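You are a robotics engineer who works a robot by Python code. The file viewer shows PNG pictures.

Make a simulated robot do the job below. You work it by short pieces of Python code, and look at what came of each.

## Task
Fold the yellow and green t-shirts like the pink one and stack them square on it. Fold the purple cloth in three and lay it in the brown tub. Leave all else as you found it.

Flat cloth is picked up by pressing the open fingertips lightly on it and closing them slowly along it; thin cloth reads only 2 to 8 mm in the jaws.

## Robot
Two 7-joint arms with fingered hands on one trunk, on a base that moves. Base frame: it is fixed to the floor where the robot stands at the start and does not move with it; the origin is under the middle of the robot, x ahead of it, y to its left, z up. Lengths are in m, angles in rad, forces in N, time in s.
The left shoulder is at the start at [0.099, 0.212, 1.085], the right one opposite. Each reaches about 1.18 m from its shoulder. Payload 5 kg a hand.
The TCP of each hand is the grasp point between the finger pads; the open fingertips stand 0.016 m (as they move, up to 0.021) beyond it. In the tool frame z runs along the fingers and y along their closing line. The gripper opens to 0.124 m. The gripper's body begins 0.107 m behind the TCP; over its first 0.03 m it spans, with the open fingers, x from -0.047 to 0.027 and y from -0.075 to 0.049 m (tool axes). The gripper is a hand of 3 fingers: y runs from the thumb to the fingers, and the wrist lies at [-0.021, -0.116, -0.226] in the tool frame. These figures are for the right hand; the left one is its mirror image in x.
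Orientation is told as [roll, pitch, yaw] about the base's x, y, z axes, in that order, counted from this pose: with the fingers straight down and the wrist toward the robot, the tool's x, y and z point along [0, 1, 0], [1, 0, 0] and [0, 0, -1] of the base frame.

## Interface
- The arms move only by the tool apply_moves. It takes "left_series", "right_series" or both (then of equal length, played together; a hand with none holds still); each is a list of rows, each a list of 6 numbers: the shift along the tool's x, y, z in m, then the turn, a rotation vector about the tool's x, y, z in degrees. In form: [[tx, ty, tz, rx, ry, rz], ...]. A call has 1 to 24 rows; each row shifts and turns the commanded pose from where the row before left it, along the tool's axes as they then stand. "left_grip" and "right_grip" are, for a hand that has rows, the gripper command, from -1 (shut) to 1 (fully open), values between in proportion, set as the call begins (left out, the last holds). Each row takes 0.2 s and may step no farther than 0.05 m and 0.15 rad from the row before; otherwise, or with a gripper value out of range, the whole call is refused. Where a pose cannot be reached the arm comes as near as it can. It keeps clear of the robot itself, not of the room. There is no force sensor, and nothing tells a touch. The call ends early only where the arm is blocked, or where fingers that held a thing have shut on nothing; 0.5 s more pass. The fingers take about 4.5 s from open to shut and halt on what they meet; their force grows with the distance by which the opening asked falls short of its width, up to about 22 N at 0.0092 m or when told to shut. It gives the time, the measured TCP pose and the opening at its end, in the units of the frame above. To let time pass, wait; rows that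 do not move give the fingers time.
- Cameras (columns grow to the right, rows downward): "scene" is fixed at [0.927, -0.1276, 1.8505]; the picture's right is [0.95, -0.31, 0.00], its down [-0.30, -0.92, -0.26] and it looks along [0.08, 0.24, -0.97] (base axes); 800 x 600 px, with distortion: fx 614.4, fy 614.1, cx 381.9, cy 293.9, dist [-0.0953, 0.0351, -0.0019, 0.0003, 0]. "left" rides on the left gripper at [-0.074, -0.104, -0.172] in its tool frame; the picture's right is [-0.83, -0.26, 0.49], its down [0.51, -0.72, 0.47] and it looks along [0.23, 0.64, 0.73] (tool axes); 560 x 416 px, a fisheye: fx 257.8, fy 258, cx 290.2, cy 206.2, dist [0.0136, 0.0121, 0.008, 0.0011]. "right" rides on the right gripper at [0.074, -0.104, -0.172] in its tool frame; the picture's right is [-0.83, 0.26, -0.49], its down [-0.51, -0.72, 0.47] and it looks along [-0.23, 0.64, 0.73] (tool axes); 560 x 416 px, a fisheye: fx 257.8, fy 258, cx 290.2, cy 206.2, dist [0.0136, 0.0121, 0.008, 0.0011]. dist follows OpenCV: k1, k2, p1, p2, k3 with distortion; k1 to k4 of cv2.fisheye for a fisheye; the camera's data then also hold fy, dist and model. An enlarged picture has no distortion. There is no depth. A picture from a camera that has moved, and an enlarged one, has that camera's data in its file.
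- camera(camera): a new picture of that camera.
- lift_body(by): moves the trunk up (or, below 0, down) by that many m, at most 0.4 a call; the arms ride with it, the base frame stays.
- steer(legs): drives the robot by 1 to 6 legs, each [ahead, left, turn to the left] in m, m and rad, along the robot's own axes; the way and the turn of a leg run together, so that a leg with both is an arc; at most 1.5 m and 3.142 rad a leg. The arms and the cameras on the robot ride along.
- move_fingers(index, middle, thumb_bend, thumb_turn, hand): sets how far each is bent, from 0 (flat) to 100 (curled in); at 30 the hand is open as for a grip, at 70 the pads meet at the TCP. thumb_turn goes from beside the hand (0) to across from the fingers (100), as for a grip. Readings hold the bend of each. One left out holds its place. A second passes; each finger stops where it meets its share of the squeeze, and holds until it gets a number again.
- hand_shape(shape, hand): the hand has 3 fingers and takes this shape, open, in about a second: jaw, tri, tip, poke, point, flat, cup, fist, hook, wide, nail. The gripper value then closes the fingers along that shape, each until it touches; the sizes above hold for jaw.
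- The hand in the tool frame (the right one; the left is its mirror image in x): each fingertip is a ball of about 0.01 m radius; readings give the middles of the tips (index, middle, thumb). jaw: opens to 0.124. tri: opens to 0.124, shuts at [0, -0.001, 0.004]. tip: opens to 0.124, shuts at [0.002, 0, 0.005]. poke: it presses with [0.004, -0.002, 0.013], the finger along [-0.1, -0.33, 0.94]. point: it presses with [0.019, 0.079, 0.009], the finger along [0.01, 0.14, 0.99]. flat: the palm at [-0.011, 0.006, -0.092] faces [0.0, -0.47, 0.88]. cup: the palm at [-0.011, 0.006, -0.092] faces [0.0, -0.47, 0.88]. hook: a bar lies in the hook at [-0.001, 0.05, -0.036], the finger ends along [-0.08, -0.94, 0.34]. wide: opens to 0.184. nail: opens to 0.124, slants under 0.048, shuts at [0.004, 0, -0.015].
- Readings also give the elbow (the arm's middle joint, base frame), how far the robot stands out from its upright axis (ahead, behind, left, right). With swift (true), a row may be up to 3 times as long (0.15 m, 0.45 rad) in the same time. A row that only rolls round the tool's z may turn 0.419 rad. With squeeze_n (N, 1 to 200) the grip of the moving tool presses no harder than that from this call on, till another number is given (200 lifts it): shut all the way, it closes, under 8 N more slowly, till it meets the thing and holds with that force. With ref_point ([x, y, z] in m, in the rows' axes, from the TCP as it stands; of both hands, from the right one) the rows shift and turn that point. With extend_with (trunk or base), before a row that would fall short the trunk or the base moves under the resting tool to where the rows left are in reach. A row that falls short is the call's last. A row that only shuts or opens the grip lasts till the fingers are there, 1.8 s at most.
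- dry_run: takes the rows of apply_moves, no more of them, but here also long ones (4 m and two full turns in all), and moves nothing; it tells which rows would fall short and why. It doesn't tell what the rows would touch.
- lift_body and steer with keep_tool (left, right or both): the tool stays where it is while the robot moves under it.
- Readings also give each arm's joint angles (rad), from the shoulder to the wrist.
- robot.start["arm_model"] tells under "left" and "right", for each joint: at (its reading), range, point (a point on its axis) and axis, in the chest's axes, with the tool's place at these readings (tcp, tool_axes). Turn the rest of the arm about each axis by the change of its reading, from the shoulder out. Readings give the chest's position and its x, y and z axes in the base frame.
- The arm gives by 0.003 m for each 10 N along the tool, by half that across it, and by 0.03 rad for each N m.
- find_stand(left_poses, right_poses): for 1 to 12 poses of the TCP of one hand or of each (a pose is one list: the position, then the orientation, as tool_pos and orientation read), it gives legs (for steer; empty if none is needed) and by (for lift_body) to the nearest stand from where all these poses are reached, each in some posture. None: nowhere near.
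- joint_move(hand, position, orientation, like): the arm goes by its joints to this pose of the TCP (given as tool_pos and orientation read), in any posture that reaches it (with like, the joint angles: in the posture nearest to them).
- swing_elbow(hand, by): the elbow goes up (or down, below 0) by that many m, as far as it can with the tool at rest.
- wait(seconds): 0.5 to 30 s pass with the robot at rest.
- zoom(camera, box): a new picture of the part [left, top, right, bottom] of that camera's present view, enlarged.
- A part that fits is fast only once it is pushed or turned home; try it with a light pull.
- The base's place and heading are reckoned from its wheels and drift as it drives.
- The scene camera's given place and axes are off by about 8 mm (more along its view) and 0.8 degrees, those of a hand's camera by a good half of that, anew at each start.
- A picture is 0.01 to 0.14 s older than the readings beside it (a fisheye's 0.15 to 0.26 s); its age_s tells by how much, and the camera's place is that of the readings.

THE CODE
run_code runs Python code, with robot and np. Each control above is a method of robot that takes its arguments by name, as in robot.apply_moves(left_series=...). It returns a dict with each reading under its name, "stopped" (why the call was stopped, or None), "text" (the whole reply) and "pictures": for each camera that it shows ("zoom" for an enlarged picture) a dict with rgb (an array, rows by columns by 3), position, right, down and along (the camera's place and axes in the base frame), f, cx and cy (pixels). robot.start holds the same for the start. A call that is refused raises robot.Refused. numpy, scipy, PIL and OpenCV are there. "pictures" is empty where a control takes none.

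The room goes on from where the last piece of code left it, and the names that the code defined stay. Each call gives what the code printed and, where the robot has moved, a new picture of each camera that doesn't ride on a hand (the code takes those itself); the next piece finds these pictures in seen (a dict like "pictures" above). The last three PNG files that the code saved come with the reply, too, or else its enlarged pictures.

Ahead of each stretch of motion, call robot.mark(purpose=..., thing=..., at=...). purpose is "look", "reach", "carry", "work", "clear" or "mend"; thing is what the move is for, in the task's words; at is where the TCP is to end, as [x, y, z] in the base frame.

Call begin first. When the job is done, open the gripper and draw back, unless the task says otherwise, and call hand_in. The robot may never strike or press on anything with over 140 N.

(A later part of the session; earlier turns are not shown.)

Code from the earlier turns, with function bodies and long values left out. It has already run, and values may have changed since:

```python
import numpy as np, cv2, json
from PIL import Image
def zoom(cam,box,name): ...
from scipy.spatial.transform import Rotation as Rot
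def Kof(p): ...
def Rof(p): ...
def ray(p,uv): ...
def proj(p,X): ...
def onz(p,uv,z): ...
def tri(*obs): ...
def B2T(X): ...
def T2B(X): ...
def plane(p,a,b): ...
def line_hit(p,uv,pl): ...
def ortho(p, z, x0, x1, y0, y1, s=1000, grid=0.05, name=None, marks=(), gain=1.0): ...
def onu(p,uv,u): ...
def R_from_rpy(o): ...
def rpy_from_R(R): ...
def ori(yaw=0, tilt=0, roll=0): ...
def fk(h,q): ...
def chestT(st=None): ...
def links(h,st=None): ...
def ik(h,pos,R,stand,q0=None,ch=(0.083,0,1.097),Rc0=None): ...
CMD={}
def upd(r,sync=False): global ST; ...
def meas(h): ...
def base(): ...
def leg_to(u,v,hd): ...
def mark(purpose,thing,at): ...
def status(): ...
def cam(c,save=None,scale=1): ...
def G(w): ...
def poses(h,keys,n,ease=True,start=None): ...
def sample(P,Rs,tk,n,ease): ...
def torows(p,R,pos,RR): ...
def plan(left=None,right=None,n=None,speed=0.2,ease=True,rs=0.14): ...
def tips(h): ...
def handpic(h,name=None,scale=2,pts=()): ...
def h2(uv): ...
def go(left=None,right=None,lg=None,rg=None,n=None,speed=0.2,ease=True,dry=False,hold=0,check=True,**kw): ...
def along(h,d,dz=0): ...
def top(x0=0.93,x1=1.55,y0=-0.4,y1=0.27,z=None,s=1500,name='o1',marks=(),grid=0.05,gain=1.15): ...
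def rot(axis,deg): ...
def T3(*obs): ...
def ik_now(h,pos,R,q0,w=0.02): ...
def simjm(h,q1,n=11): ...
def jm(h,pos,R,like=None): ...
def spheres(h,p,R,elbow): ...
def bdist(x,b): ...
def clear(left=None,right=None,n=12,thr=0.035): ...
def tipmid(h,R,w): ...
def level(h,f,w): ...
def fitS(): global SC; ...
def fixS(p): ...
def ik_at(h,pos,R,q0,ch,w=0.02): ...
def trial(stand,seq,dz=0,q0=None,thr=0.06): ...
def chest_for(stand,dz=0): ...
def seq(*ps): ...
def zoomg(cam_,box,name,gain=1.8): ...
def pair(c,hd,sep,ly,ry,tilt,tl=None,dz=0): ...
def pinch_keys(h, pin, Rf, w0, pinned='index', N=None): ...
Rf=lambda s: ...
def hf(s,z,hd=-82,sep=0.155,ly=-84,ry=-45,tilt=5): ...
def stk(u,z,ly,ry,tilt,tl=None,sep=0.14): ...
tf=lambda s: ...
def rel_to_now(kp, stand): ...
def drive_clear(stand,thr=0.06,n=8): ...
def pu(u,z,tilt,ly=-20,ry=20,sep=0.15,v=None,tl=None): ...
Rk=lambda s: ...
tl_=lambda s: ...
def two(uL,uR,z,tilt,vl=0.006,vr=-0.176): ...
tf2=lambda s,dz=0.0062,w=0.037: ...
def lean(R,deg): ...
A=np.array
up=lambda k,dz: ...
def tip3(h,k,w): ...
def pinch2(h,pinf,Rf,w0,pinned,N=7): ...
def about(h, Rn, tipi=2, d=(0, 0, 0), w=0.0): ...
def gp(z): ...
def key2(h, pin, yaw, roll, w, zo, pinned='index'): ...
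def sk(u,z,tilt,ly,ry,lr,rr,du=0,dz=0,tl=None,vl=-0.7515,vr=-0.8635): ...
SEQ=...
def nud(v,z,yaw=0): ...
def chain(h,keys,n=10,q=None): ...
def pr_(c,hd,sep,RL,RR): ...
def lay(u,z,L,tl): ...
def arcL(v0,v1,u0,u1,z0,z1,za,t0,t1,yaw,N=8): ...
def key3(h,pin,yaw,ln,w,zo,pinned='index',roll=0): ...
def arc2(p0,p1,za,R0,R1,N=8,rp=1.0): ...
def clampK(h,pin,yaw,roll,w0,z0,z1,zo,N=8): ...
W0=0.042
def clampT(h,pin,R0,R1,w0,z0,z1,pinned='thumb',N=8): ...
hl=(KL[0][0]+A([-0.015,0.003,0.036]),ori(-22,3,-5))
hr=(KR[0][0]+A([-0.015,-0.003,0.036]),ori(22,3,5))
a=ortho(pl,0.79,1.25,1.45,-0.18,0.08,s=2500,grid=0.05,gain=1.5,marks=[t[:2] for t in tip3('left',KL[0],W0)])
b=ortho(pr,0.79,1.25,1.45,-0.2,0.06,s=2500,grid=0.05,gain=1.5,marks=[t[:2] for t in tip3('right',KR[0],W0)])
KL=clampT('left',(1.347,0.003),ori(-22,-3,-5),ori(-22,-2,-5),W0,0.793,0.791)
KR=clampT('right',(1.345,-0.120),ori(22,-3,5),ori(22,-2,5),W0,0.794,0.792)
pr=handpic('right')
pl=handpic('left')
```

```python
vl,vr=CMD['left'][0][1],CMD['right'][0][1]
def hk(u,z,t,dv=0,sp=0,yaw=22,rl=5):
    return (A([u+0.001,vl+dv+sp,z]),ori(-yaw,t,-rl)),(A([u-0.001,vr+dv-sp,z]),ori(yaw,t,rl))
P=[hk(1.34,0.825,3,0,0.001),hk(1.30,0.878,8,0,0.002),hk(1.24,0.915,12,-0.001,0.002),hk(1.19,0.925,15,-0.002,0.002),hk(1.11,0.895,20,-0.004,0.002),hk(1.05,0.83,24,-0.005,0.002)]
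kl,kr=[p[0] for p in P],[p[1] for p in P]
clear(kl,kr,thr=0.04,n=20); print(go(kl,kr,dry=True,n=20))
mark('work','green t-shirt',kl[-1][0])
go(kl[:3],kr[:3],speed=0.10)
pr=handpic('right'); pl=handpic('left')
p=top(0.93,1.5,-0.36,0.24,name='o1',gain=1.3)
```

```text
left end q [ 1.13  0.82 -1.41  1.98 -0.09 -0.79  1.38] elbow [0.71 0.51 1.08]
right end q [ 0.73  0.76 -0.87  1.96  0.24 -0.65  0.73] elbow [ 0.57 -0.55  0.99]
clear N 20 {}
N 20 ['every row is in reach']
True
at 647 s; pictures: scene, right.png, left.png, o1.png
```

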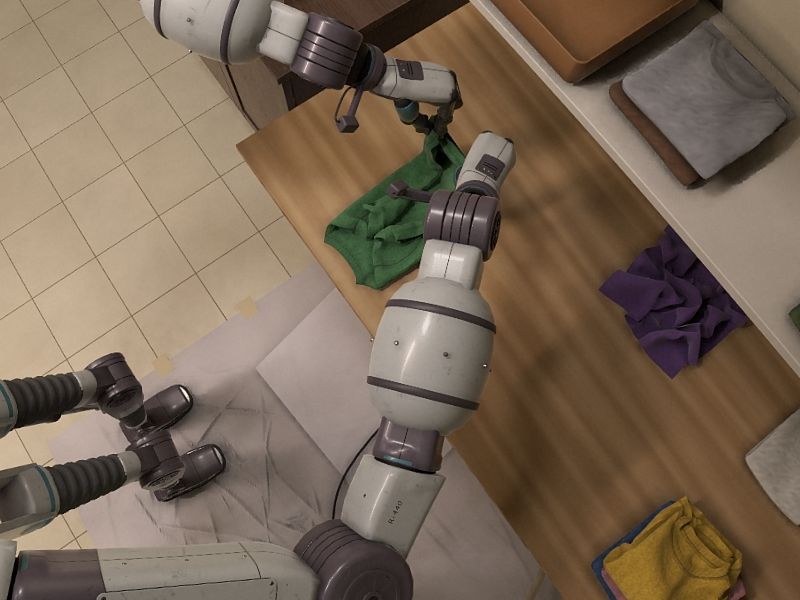

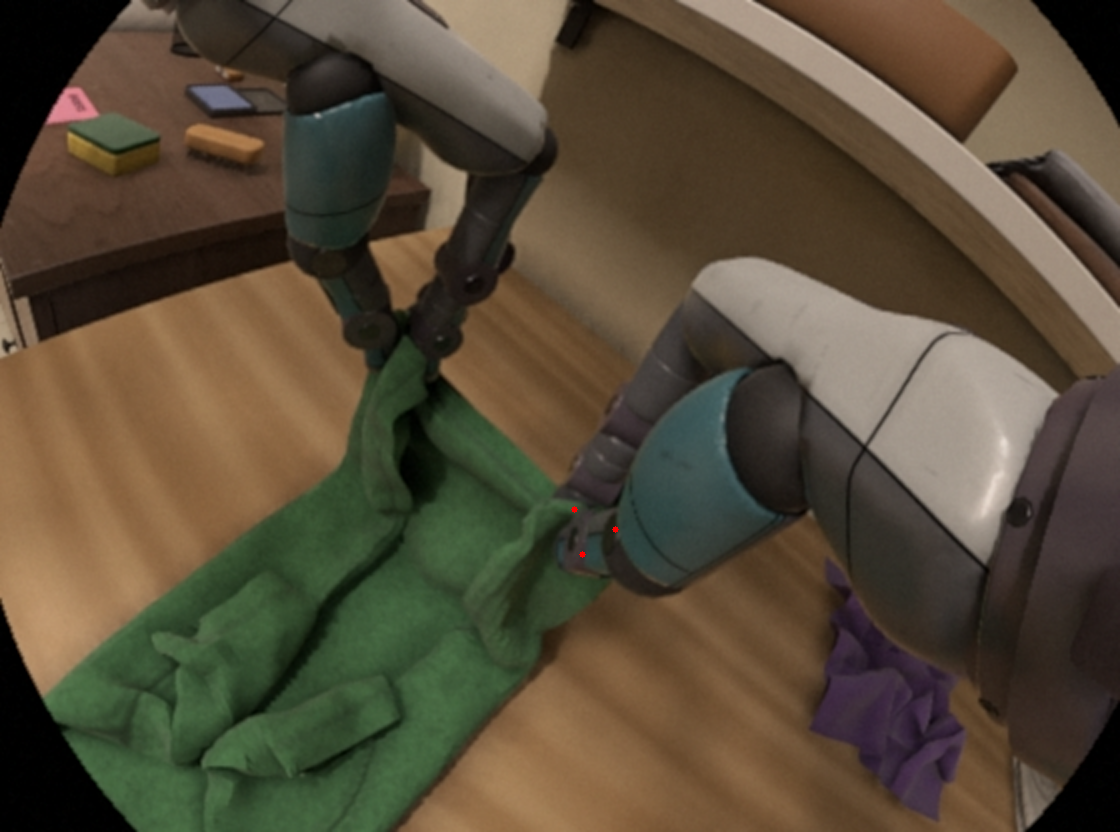

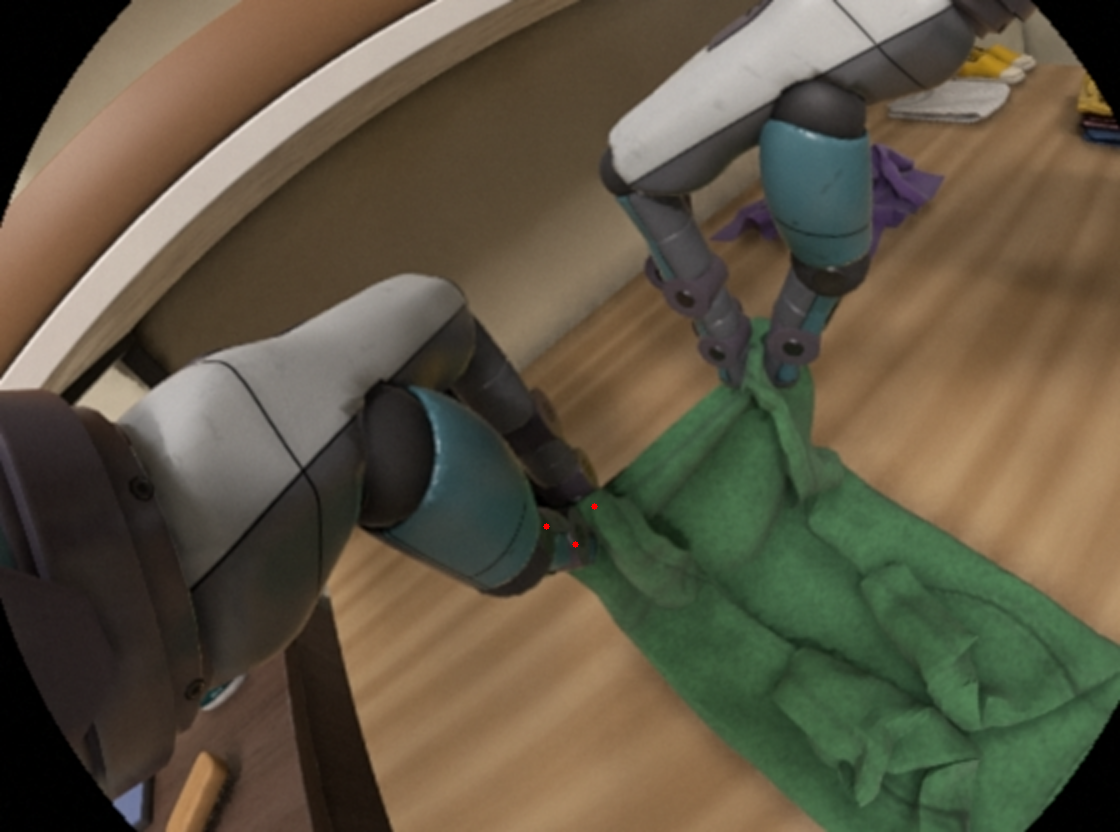

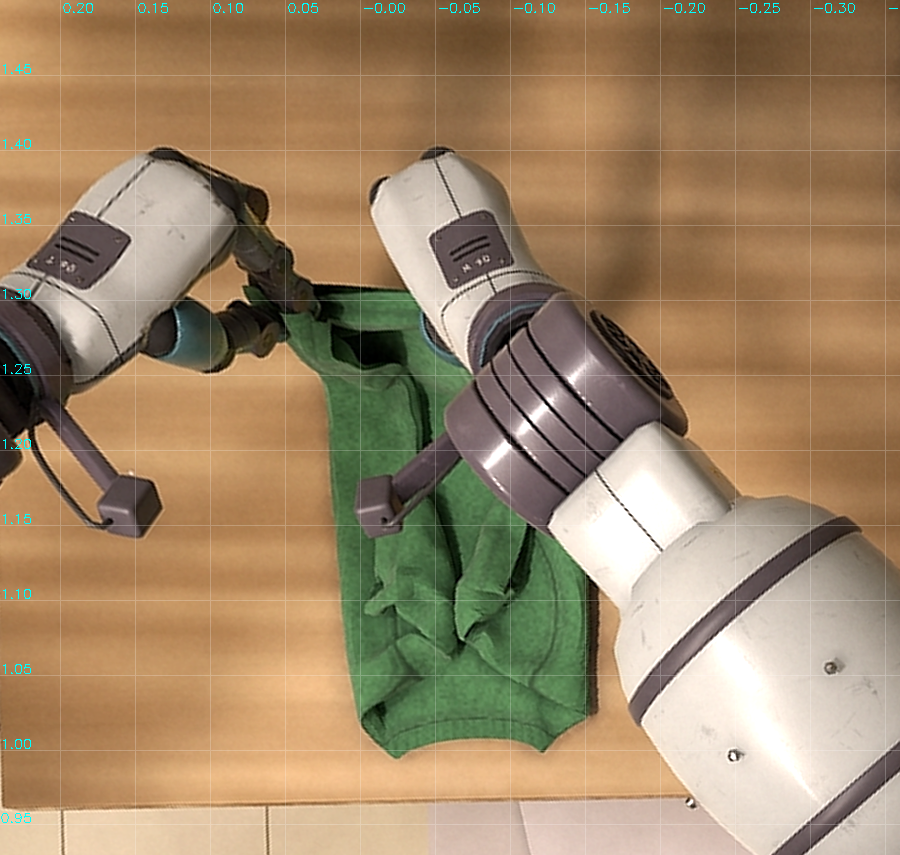

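```python
P=[hk(1.19,0.925,15,-0.003,0.002),hk(1.115,0.897,20,-0.008,0.002),hk(1.062,0.835,24,-0.011,0.002)]
kl,kr=[p[0] for p in P],[p[1] for p in P]
go(kl,kr,speed=0.09)
status()
pr=handpic('right'); pl=handpic('left')
p=top(0.93,1.4,-0.3,0.18,name='o1',gain=1.3)
```

```text
t 650.2 base [ 0.384 -0.017 -2.865] chest [ 0.4098 -0.0172  1.3271]
left tcp [ 1.0626 -0.0099  0.8342] err [-0.0004 -0.0004 -0.0008] rot err [-0.003  0.005 -0.001] w 0.0 elbow [0.73 0.5  1.09] q [ 1.18  0.8  -1.46  1.96 -0.07 -0.79  1.4 ] bend [70.0, 71.0, 70.0, 100.0]
right tcp [ 1.0611 -0.1296  0.8354] err [ 0.0001 -0.0001  0.0004] rot err [-0.    -0.    -0.003] w 0.0 elbow [ 0.58 -0.55  1.  ] q [ 0.76  0.77 -0.88  1.94  0.26 -0.65  0.74] bend [70.0, 71.0, 70.0, 100.0]
at 651 s; pictures: scene, right.png, left.png, o1.png
```

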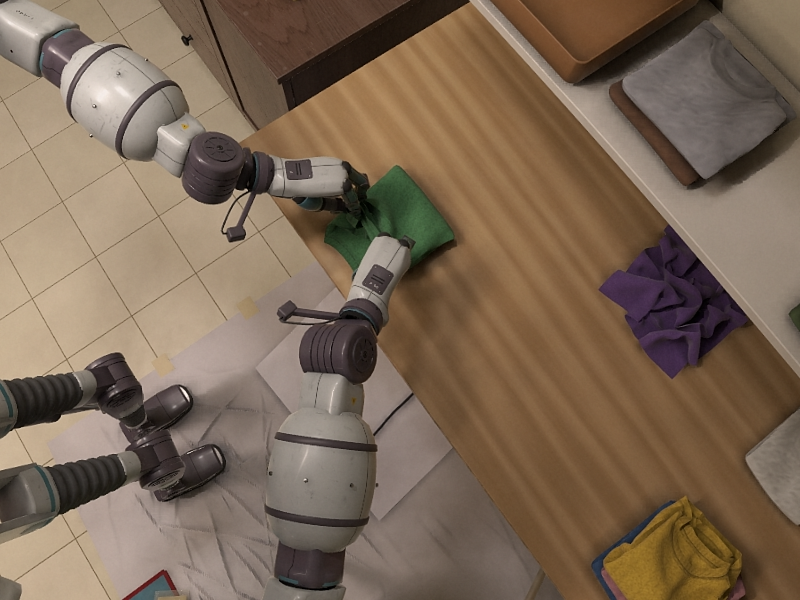

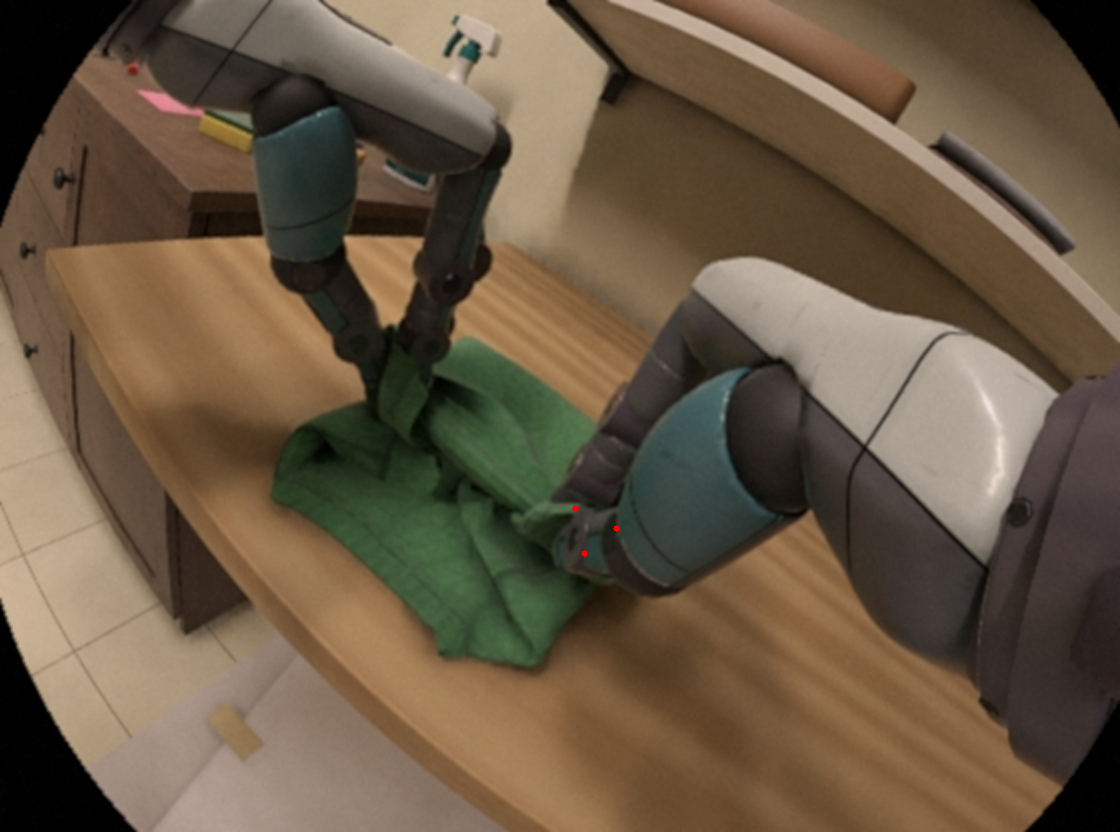

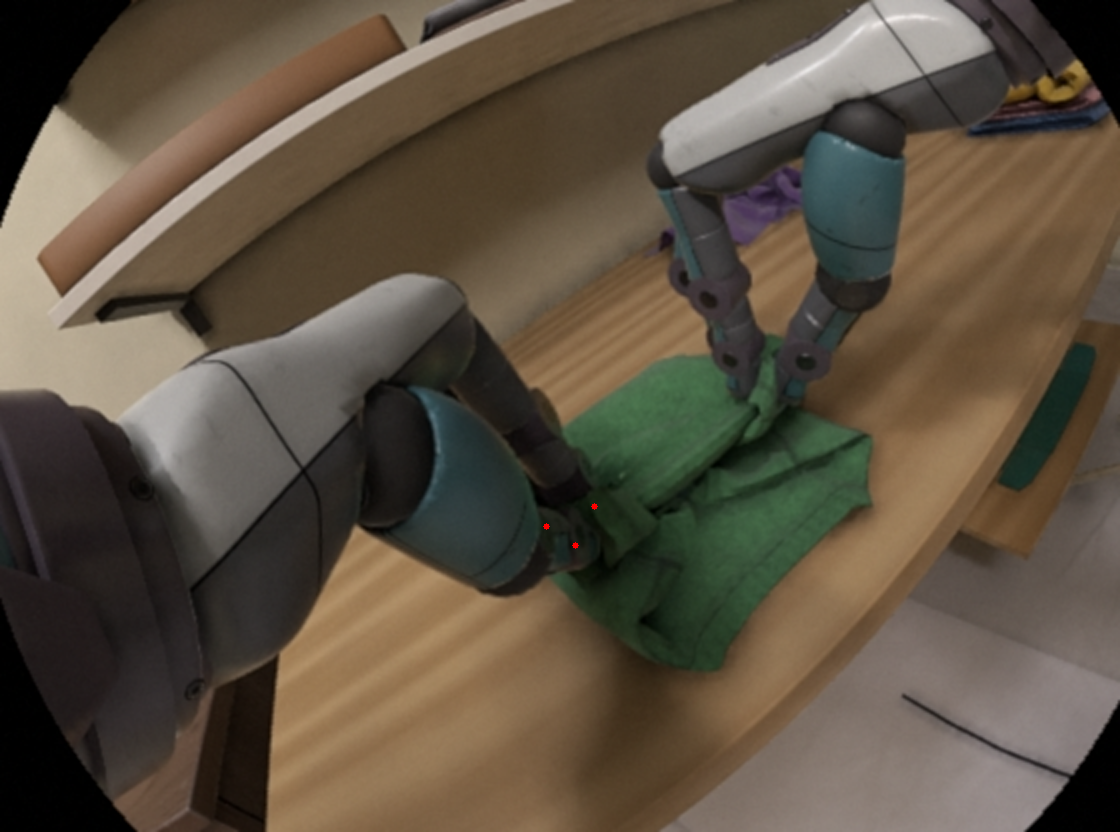

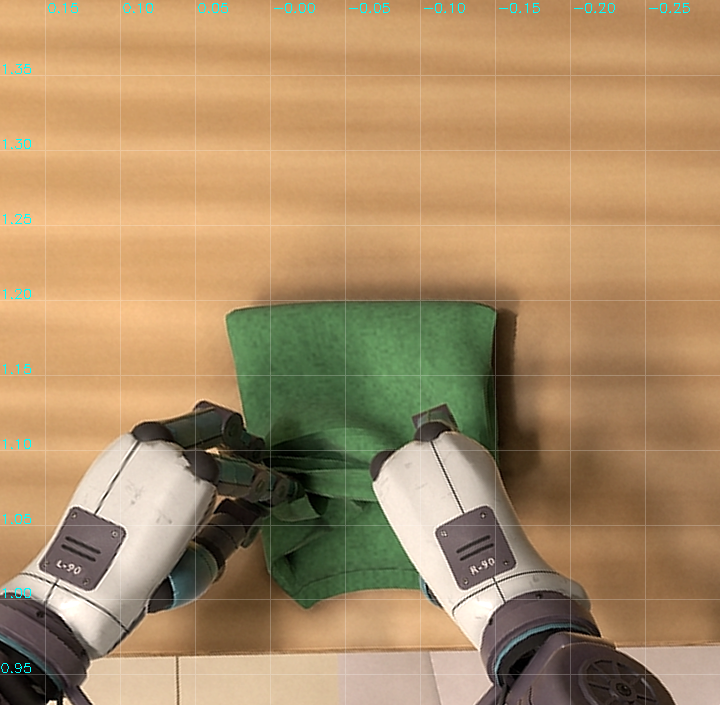

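```python
l,r=hk(1.043,0.821,24,-0.011,0.004)
go([l],[r],speed=0.04)
print(tips('left').round(4),tips('right').round(4))
pr=handpic('right'); pl=handpic('left')
p=top(0.93,1.3,-0.25,0.12,z=0.805,s=2200,name='o1',gain=1.3)
```

```text
[[ 1.0452 -0.0182  0.818 ]
 [ 1.0572  0.0027  0.8172]
 [ 1.0387 -0.0021  0.8134]] [[ 1.0444 -0.1235  0.8188]
 [ 1.054  -0.1423  0.8173]
 [ 1.0331 -0.1381  0.8119]]
at 652 s; pictures: scene, right.png, left.png, o1.png
```

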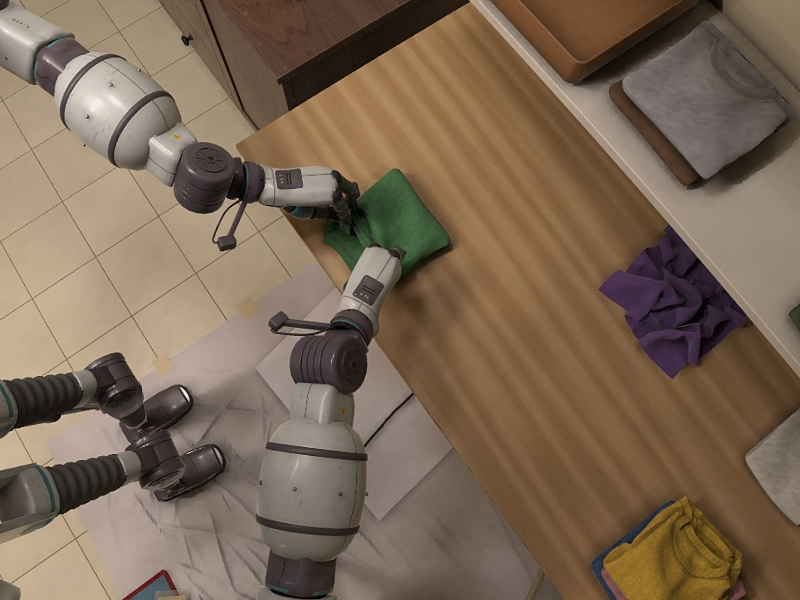

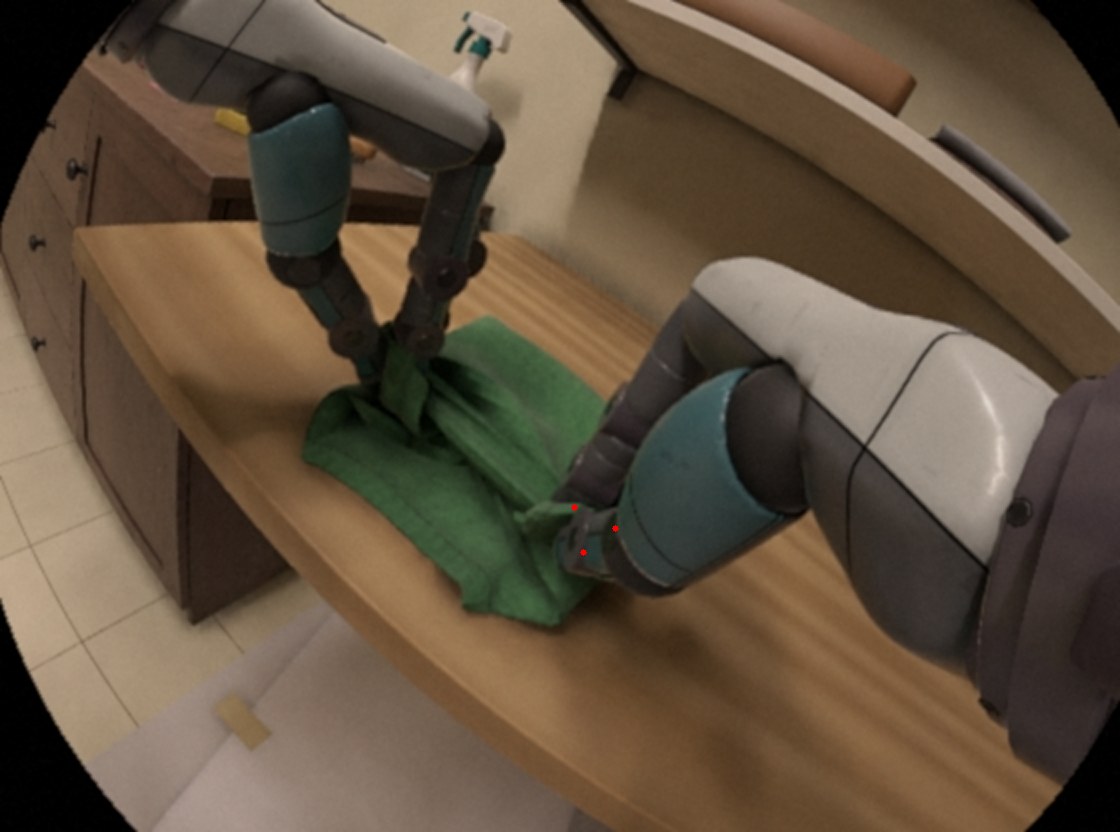

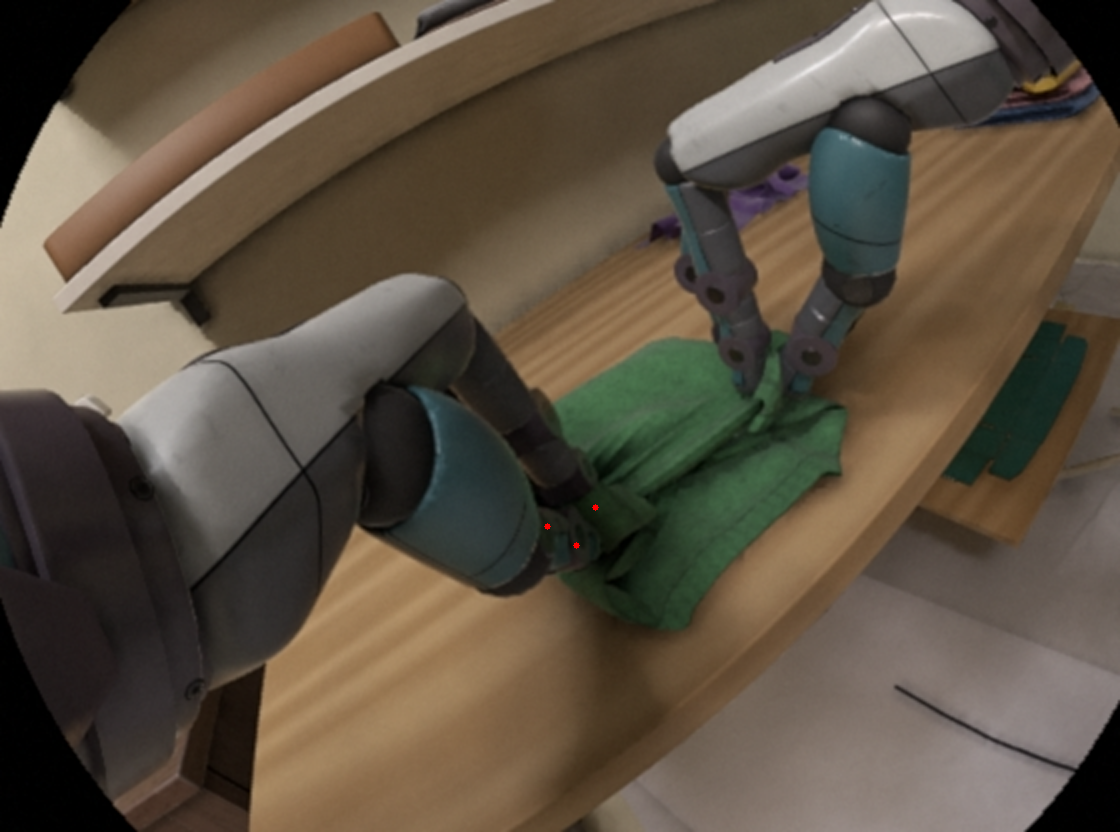

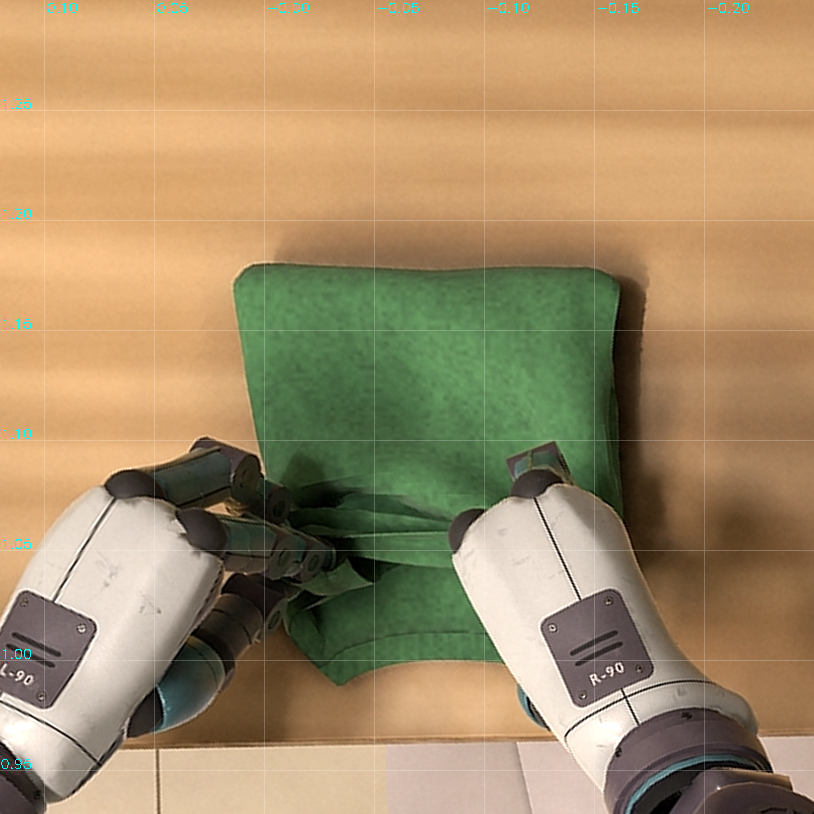

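```python
def relk(h,d,t1,w,dz=0.0,yaw=22,rl=5):
    sg=-1 if h=='left' else 1
    t0=tip3(h,CMD[h],0.0)[0]; ks=[]
    for s in np.linspace(0,1,7)[1:]:
        R=ori(sg*yaw,24+(t1-24)*s,sg*rl); ks.append((t0+A(d)*s**1.5+A([0,0,dz*s])-tip3(h,(np.zeros(3),R),w*s)[0],R))
    return ks
kl=relk('left',[-0.022,0.002,0],8,0.03,-0.004); kr=relk('right',[-0.022,-0.002,0],8,0.03,-0.004)
print(tip3('left',kl[-1],0.03),tip3('right',kr[-1],0.03))
clear(kl,kr,thr=0.03)
mark('clear','green t-shirt hem',kl[-1][0]+A([0,0,0.04]))
go(kl,kr,lg=G(0.03),rg=G(0.03),n=6,ease=False,hold=1)
hl=(A([1.025,0.008,0.865]),ori(-34,12,-4)); hr=(A([1.025,-0.152,0.865]),ori(34,12,4))
go([(kl[-1][0]+A([-0.005,0,0.018]),kl[-1][1]),hl],[(kr[-1][0]+A([-0.005,0,0.018]),kr[-1][1]),hr],lg=G(0.05),rg=G(0.05),speed=0.08)
pr=handpic('right'); pl=handpic('left')
p=top(0.93,1.3,-0.25,0.12,z=0.80,s=2200,name='o1',gain=1.3)
```

```text
[[ 1.0285 -0.0182  0.8174]
 [ 1.0381  0.0048  0.8151]
 [ 0.9859  0.0088  0.8109]] [[ 1.0265 -0.1208  0.8174]
 [ 1.0361 -0.1438  0.8151]
 [ 0.9839 -0.1478  0.8109]]
left end q [ 1.29  0.81 -1.54  2.03  0.3  -0.93  1.25] elbow [0.75 0.5  1.12]
right end q [ 0.86  0.82 -0.98  2.01  0.49 -0.9   0.69] elbow [ 0.6  -0.57  1.03]
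clear N 12 {}
at 656 s; pictures: scene, right.png, left.png, o1.png
```

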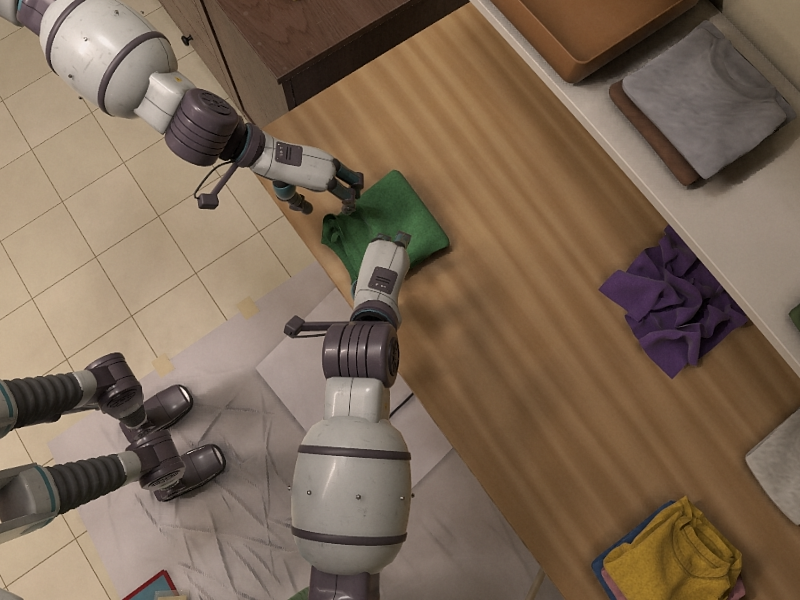

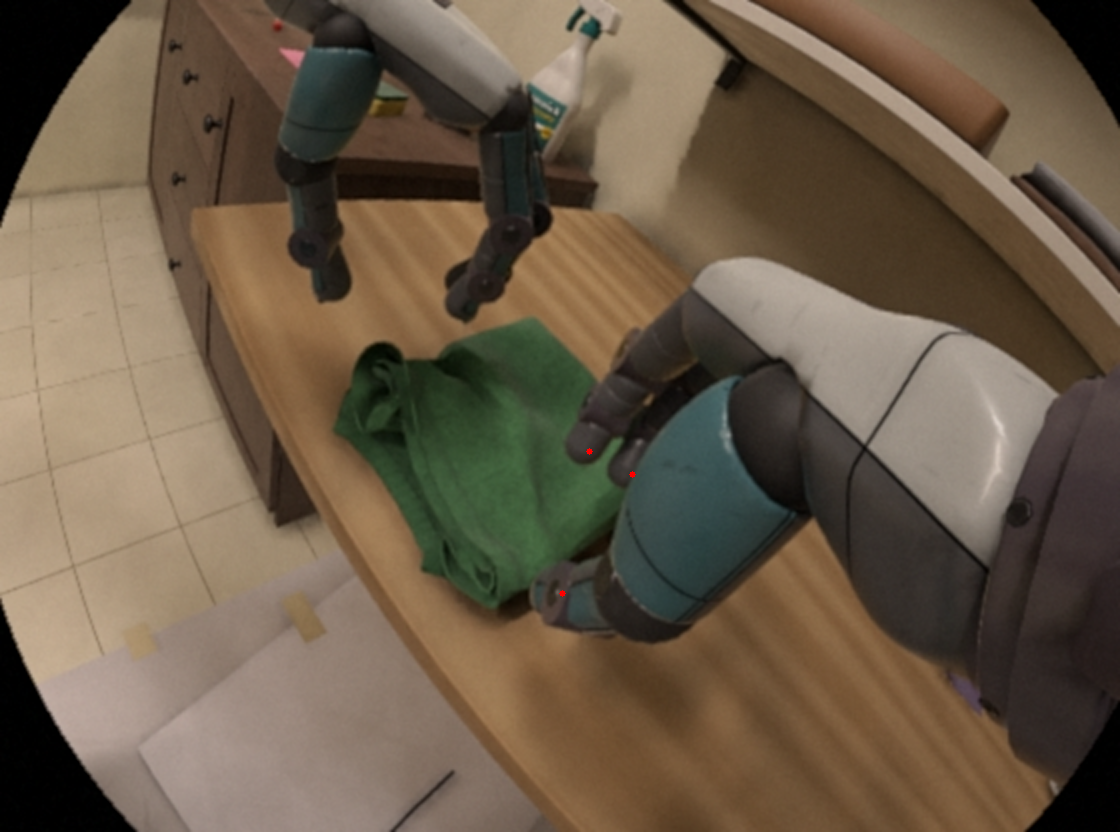

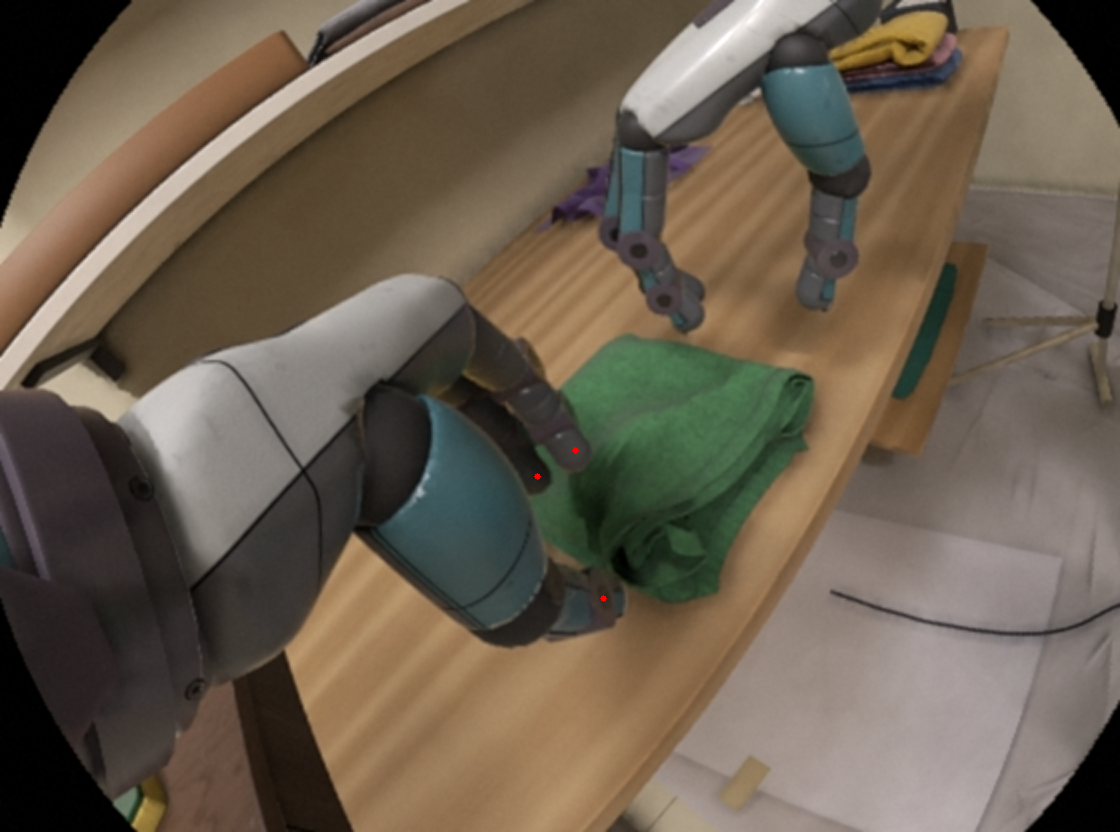

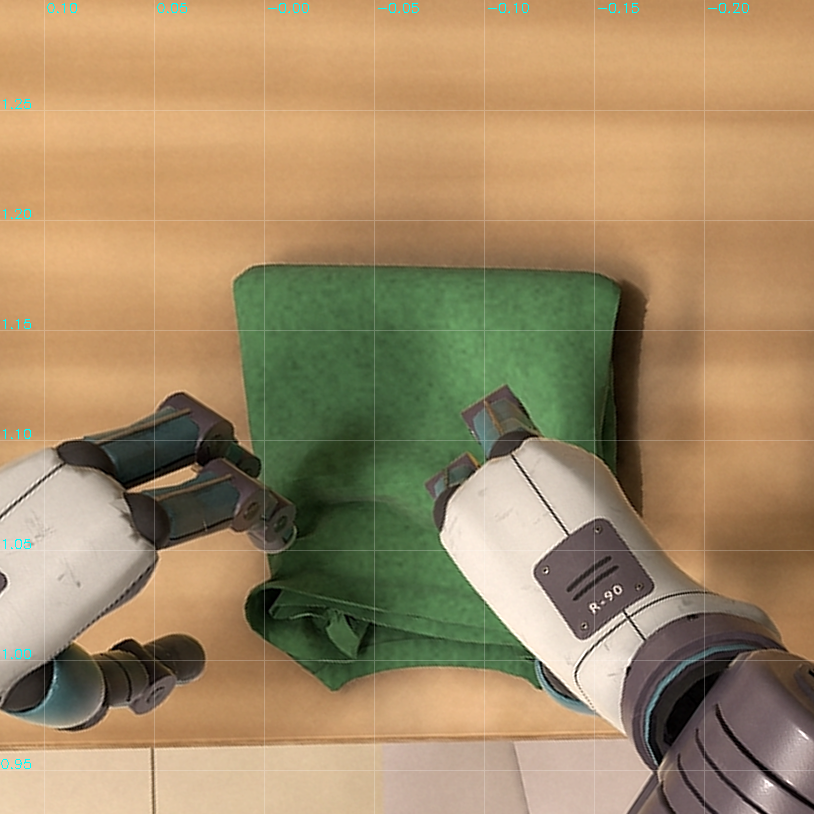

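```python
a=ortho(pl,0.785,0.95,1.15,-0.2,0.06,s=2500,grid=0.05,gain=1.6)
b=ortho(pr,0.785,0.95,1.15,-0.2,0.06,s=2500,grid=0.05,gain=1.6)
Image.fromarray(np.concatenate([a,b],1)).save('o2.png')
zr=zoomg('right',[150,150,310,320],'zr',1.8); zl=zoomg('left',[270,160,430,320],'zl',1.8)
print(zr['rgb'].shape,zl['rgb'].shape)
for s in SEQ: print([ (k[0].round(3).tolist()) for k in (s if isinstance(s,(list,tuple)) else s.values())])
```

```text
(560, 560, 3) (560, 560, 3)
[[1.007, -0.744, 0.985], [1.022, -0.863, 0.965]]
[[1.059, -0.744, 0.937], [1.062, -0.863, 0.92]]
[[1.12, -0.744, 0.888], [1.11, -0.863, 0.879]]
[[1.165, -0.744, 0.853], [1.147, -0.863, 0.851]]
[[1.186, -0.744, 0.839], [1.165, -0.863, 0.839]]
at 656 s; pictures: o2.png, zr.png, zl.png
```

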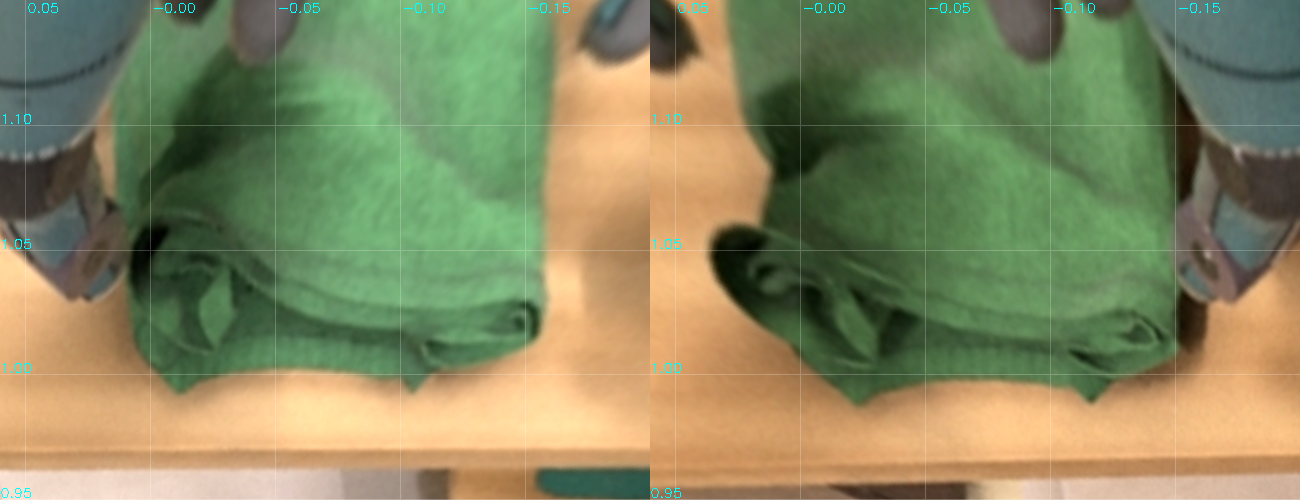

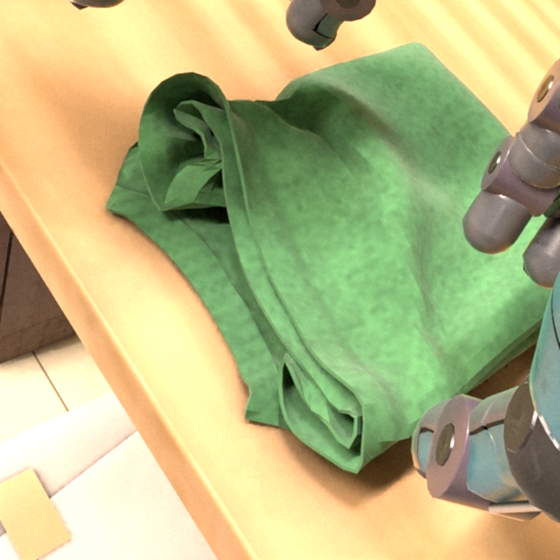

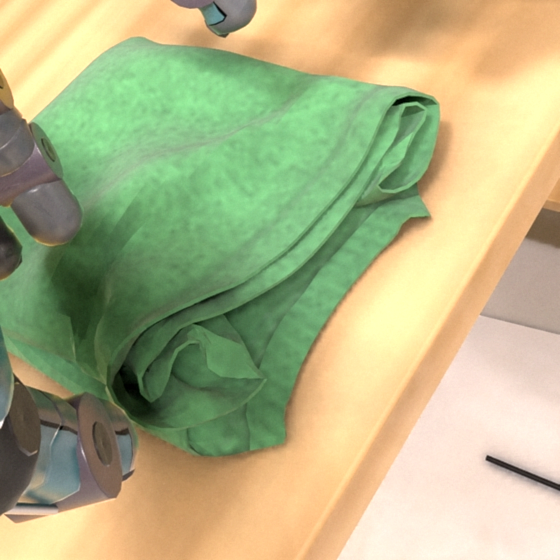

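```python
print(T3((zr,(188,74)),(zl,(175,322)))); print(T3((zr,(247,420)),(zl,(430,217)))); print(T3((zr,(108,207)),(zl,(285,442)))); print(T3((zr,(358,468)),(zl,(437,135))))
def deep(h,pin,yaw,w0,zt0,zt1,roll=0,N=9):
    return [key2(h,A(pin),yaw,roll,w0*(1-s),zt0+(zt1-zt0)*s**3) for s in np.linspace(0,1,N+1)]
DL=deep('left',[1.046,-0.026,0.7995],-31,0.05,0.7885,0.7915); DR=deep('right',[1.042,-0.121,0.8005],33,0.052,0.7895,0.7925)
print([round(d[1],1) for d in DL]); KL=[d[0] for d in DL]; KR=[d[0] for d in DR]
for h,K,w in(('left',KL,0.05),('right',KR,0.052)):
    print(h,tip3(h,K[0],w).tolist(),tip3(h,K[-1],0).tolist(),sep='\n')
clear([KL[0],KL[-1]],[KR[0],KR[-1]],thr=0.05); print(go([KL[0],KL[-1]],[KR[0],KR[-1]],dry=True))
a=ortho(pl,0.78,0.95,1.15,-0.2,0.06,s=2500,grid=0.05,gain=1.6,marks=[t[:2] for t in tip3('left',KL[0],0.05)])
b=ortho(pr,0.78,0.95,1.15,-0.2,0.06,s=2500,grid=0.05,gain=1.6,marks=[t[:2] for t in tip3('right',KR[0],0.052)])
Image.fromarray(np.concatenate([a,b],1)).save('o2.png')
```

```text
(array([ 1.0113, -0.0141,  0.8375]), [0.0002, 0.0002])
(array([ 0.9981, -0.1139,  0.7679]), [0.0012, 0.0012])
(array([ 0.9962, -0.0145,  0.7713]), [0.0015, 0.0015])
(array([ 1.0164, -0.1501,  0.771 ]), [0.0028, 0.0028])
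[10.0, 10.9, 11.9, 13.1, 14.4, 16.0, 17.9, 20.1, 23.0, 27.0]
left
[[1.046, -0.026, 0.7995], [1.0589, -0.0046, 0.7993], [0.9914, 0.0173, 0.7885]]
[[1.046, -0.026, 0.7995], [1.059, -0.0046, 0.7993], [1.0349, -0.0088, 0.7915]]
right
[[1.042, -0.121, 0.8005], [1.0556, -0.1419, 0.8003], [0.9872, -0.1673, 0.7895]]
[[1.042, -0.121, 0.8005], [1.0557, -0.1419, 0.8003], [1.0315, -0.1386, 0.7925]]
left end q [ 1.09  0.81 -1.44  1.94 -0.23 -0.68  1.35] elbow [0.7  0.5  1.07]
right end q [ 0.71  0.81 -0.9   1.91  0.3  -0.45  0.55] elbow [ 0.55 -0.56  1.  ]
clear N 12 {('left', 'thumbbase', 'table'): (0.042, 11), ('right', 'thumbbase', 'table'): (0.043, 11)}
N 5 ['every row is in reach']
True
at 656 s; pictures: scene, o2.png
```

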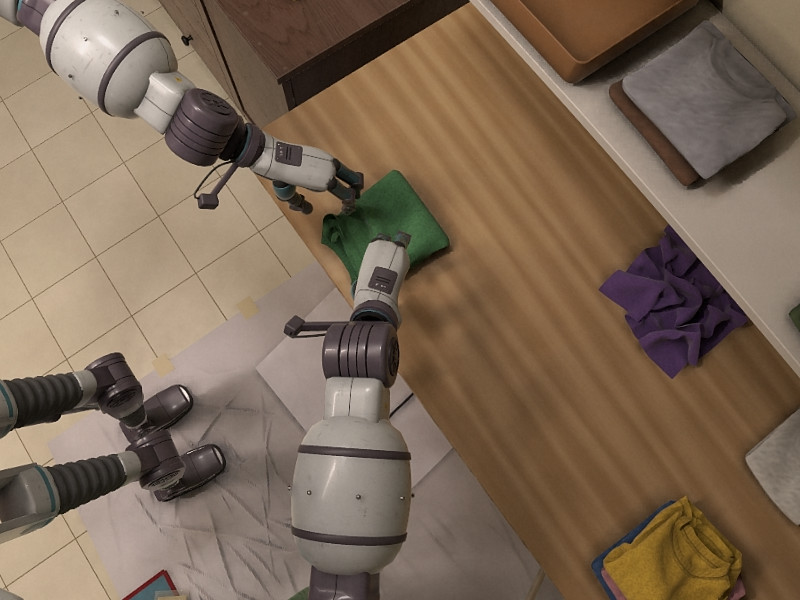

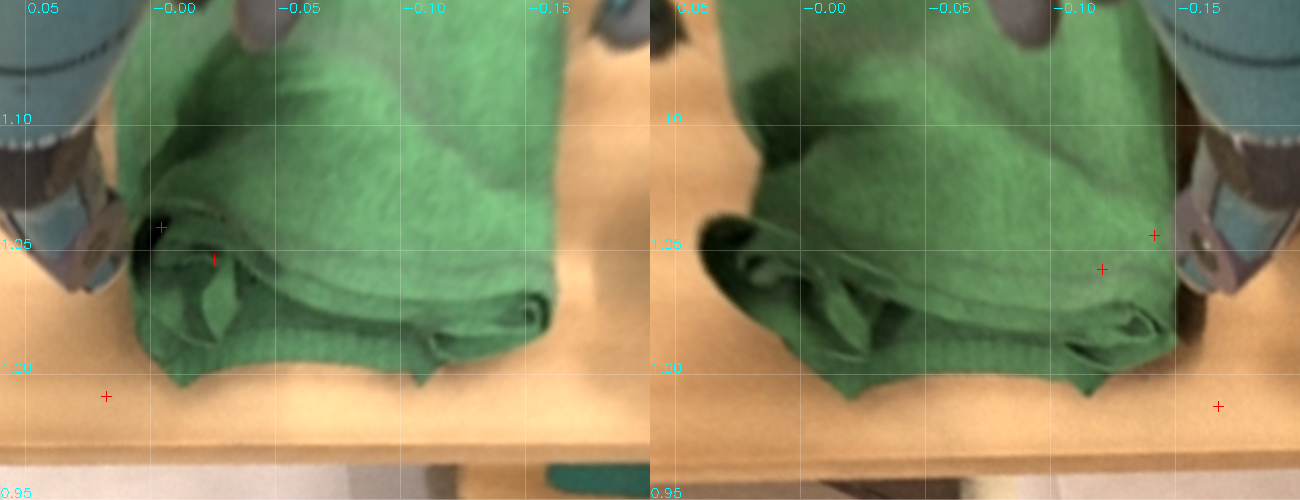

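```python
mark('reach','green t-shirt shoulders',KL[0][0])
go([up(KL[0],0.025),KL[0]],[up(KR[0],0.025),KR[0]],speed=0.08)
print(tips('left').round(4),tips('right').round(4))
pr=handpic('right'); pl=handpic('left')
```

```text
[[ 1.0453 -0.0254  0.8011]
 [ 1.0561 -0.0058  0.8   ]
 [ 0.9904  0.0171  0.79  ]] [[ 1.0407 -0.1235  0.8017]
 [ 1.0547 -0.143   0.8017]
 [ 0.9879 -0.1661  0.7923]]
at 658 s; pictures: scene, right.png, left.png
```

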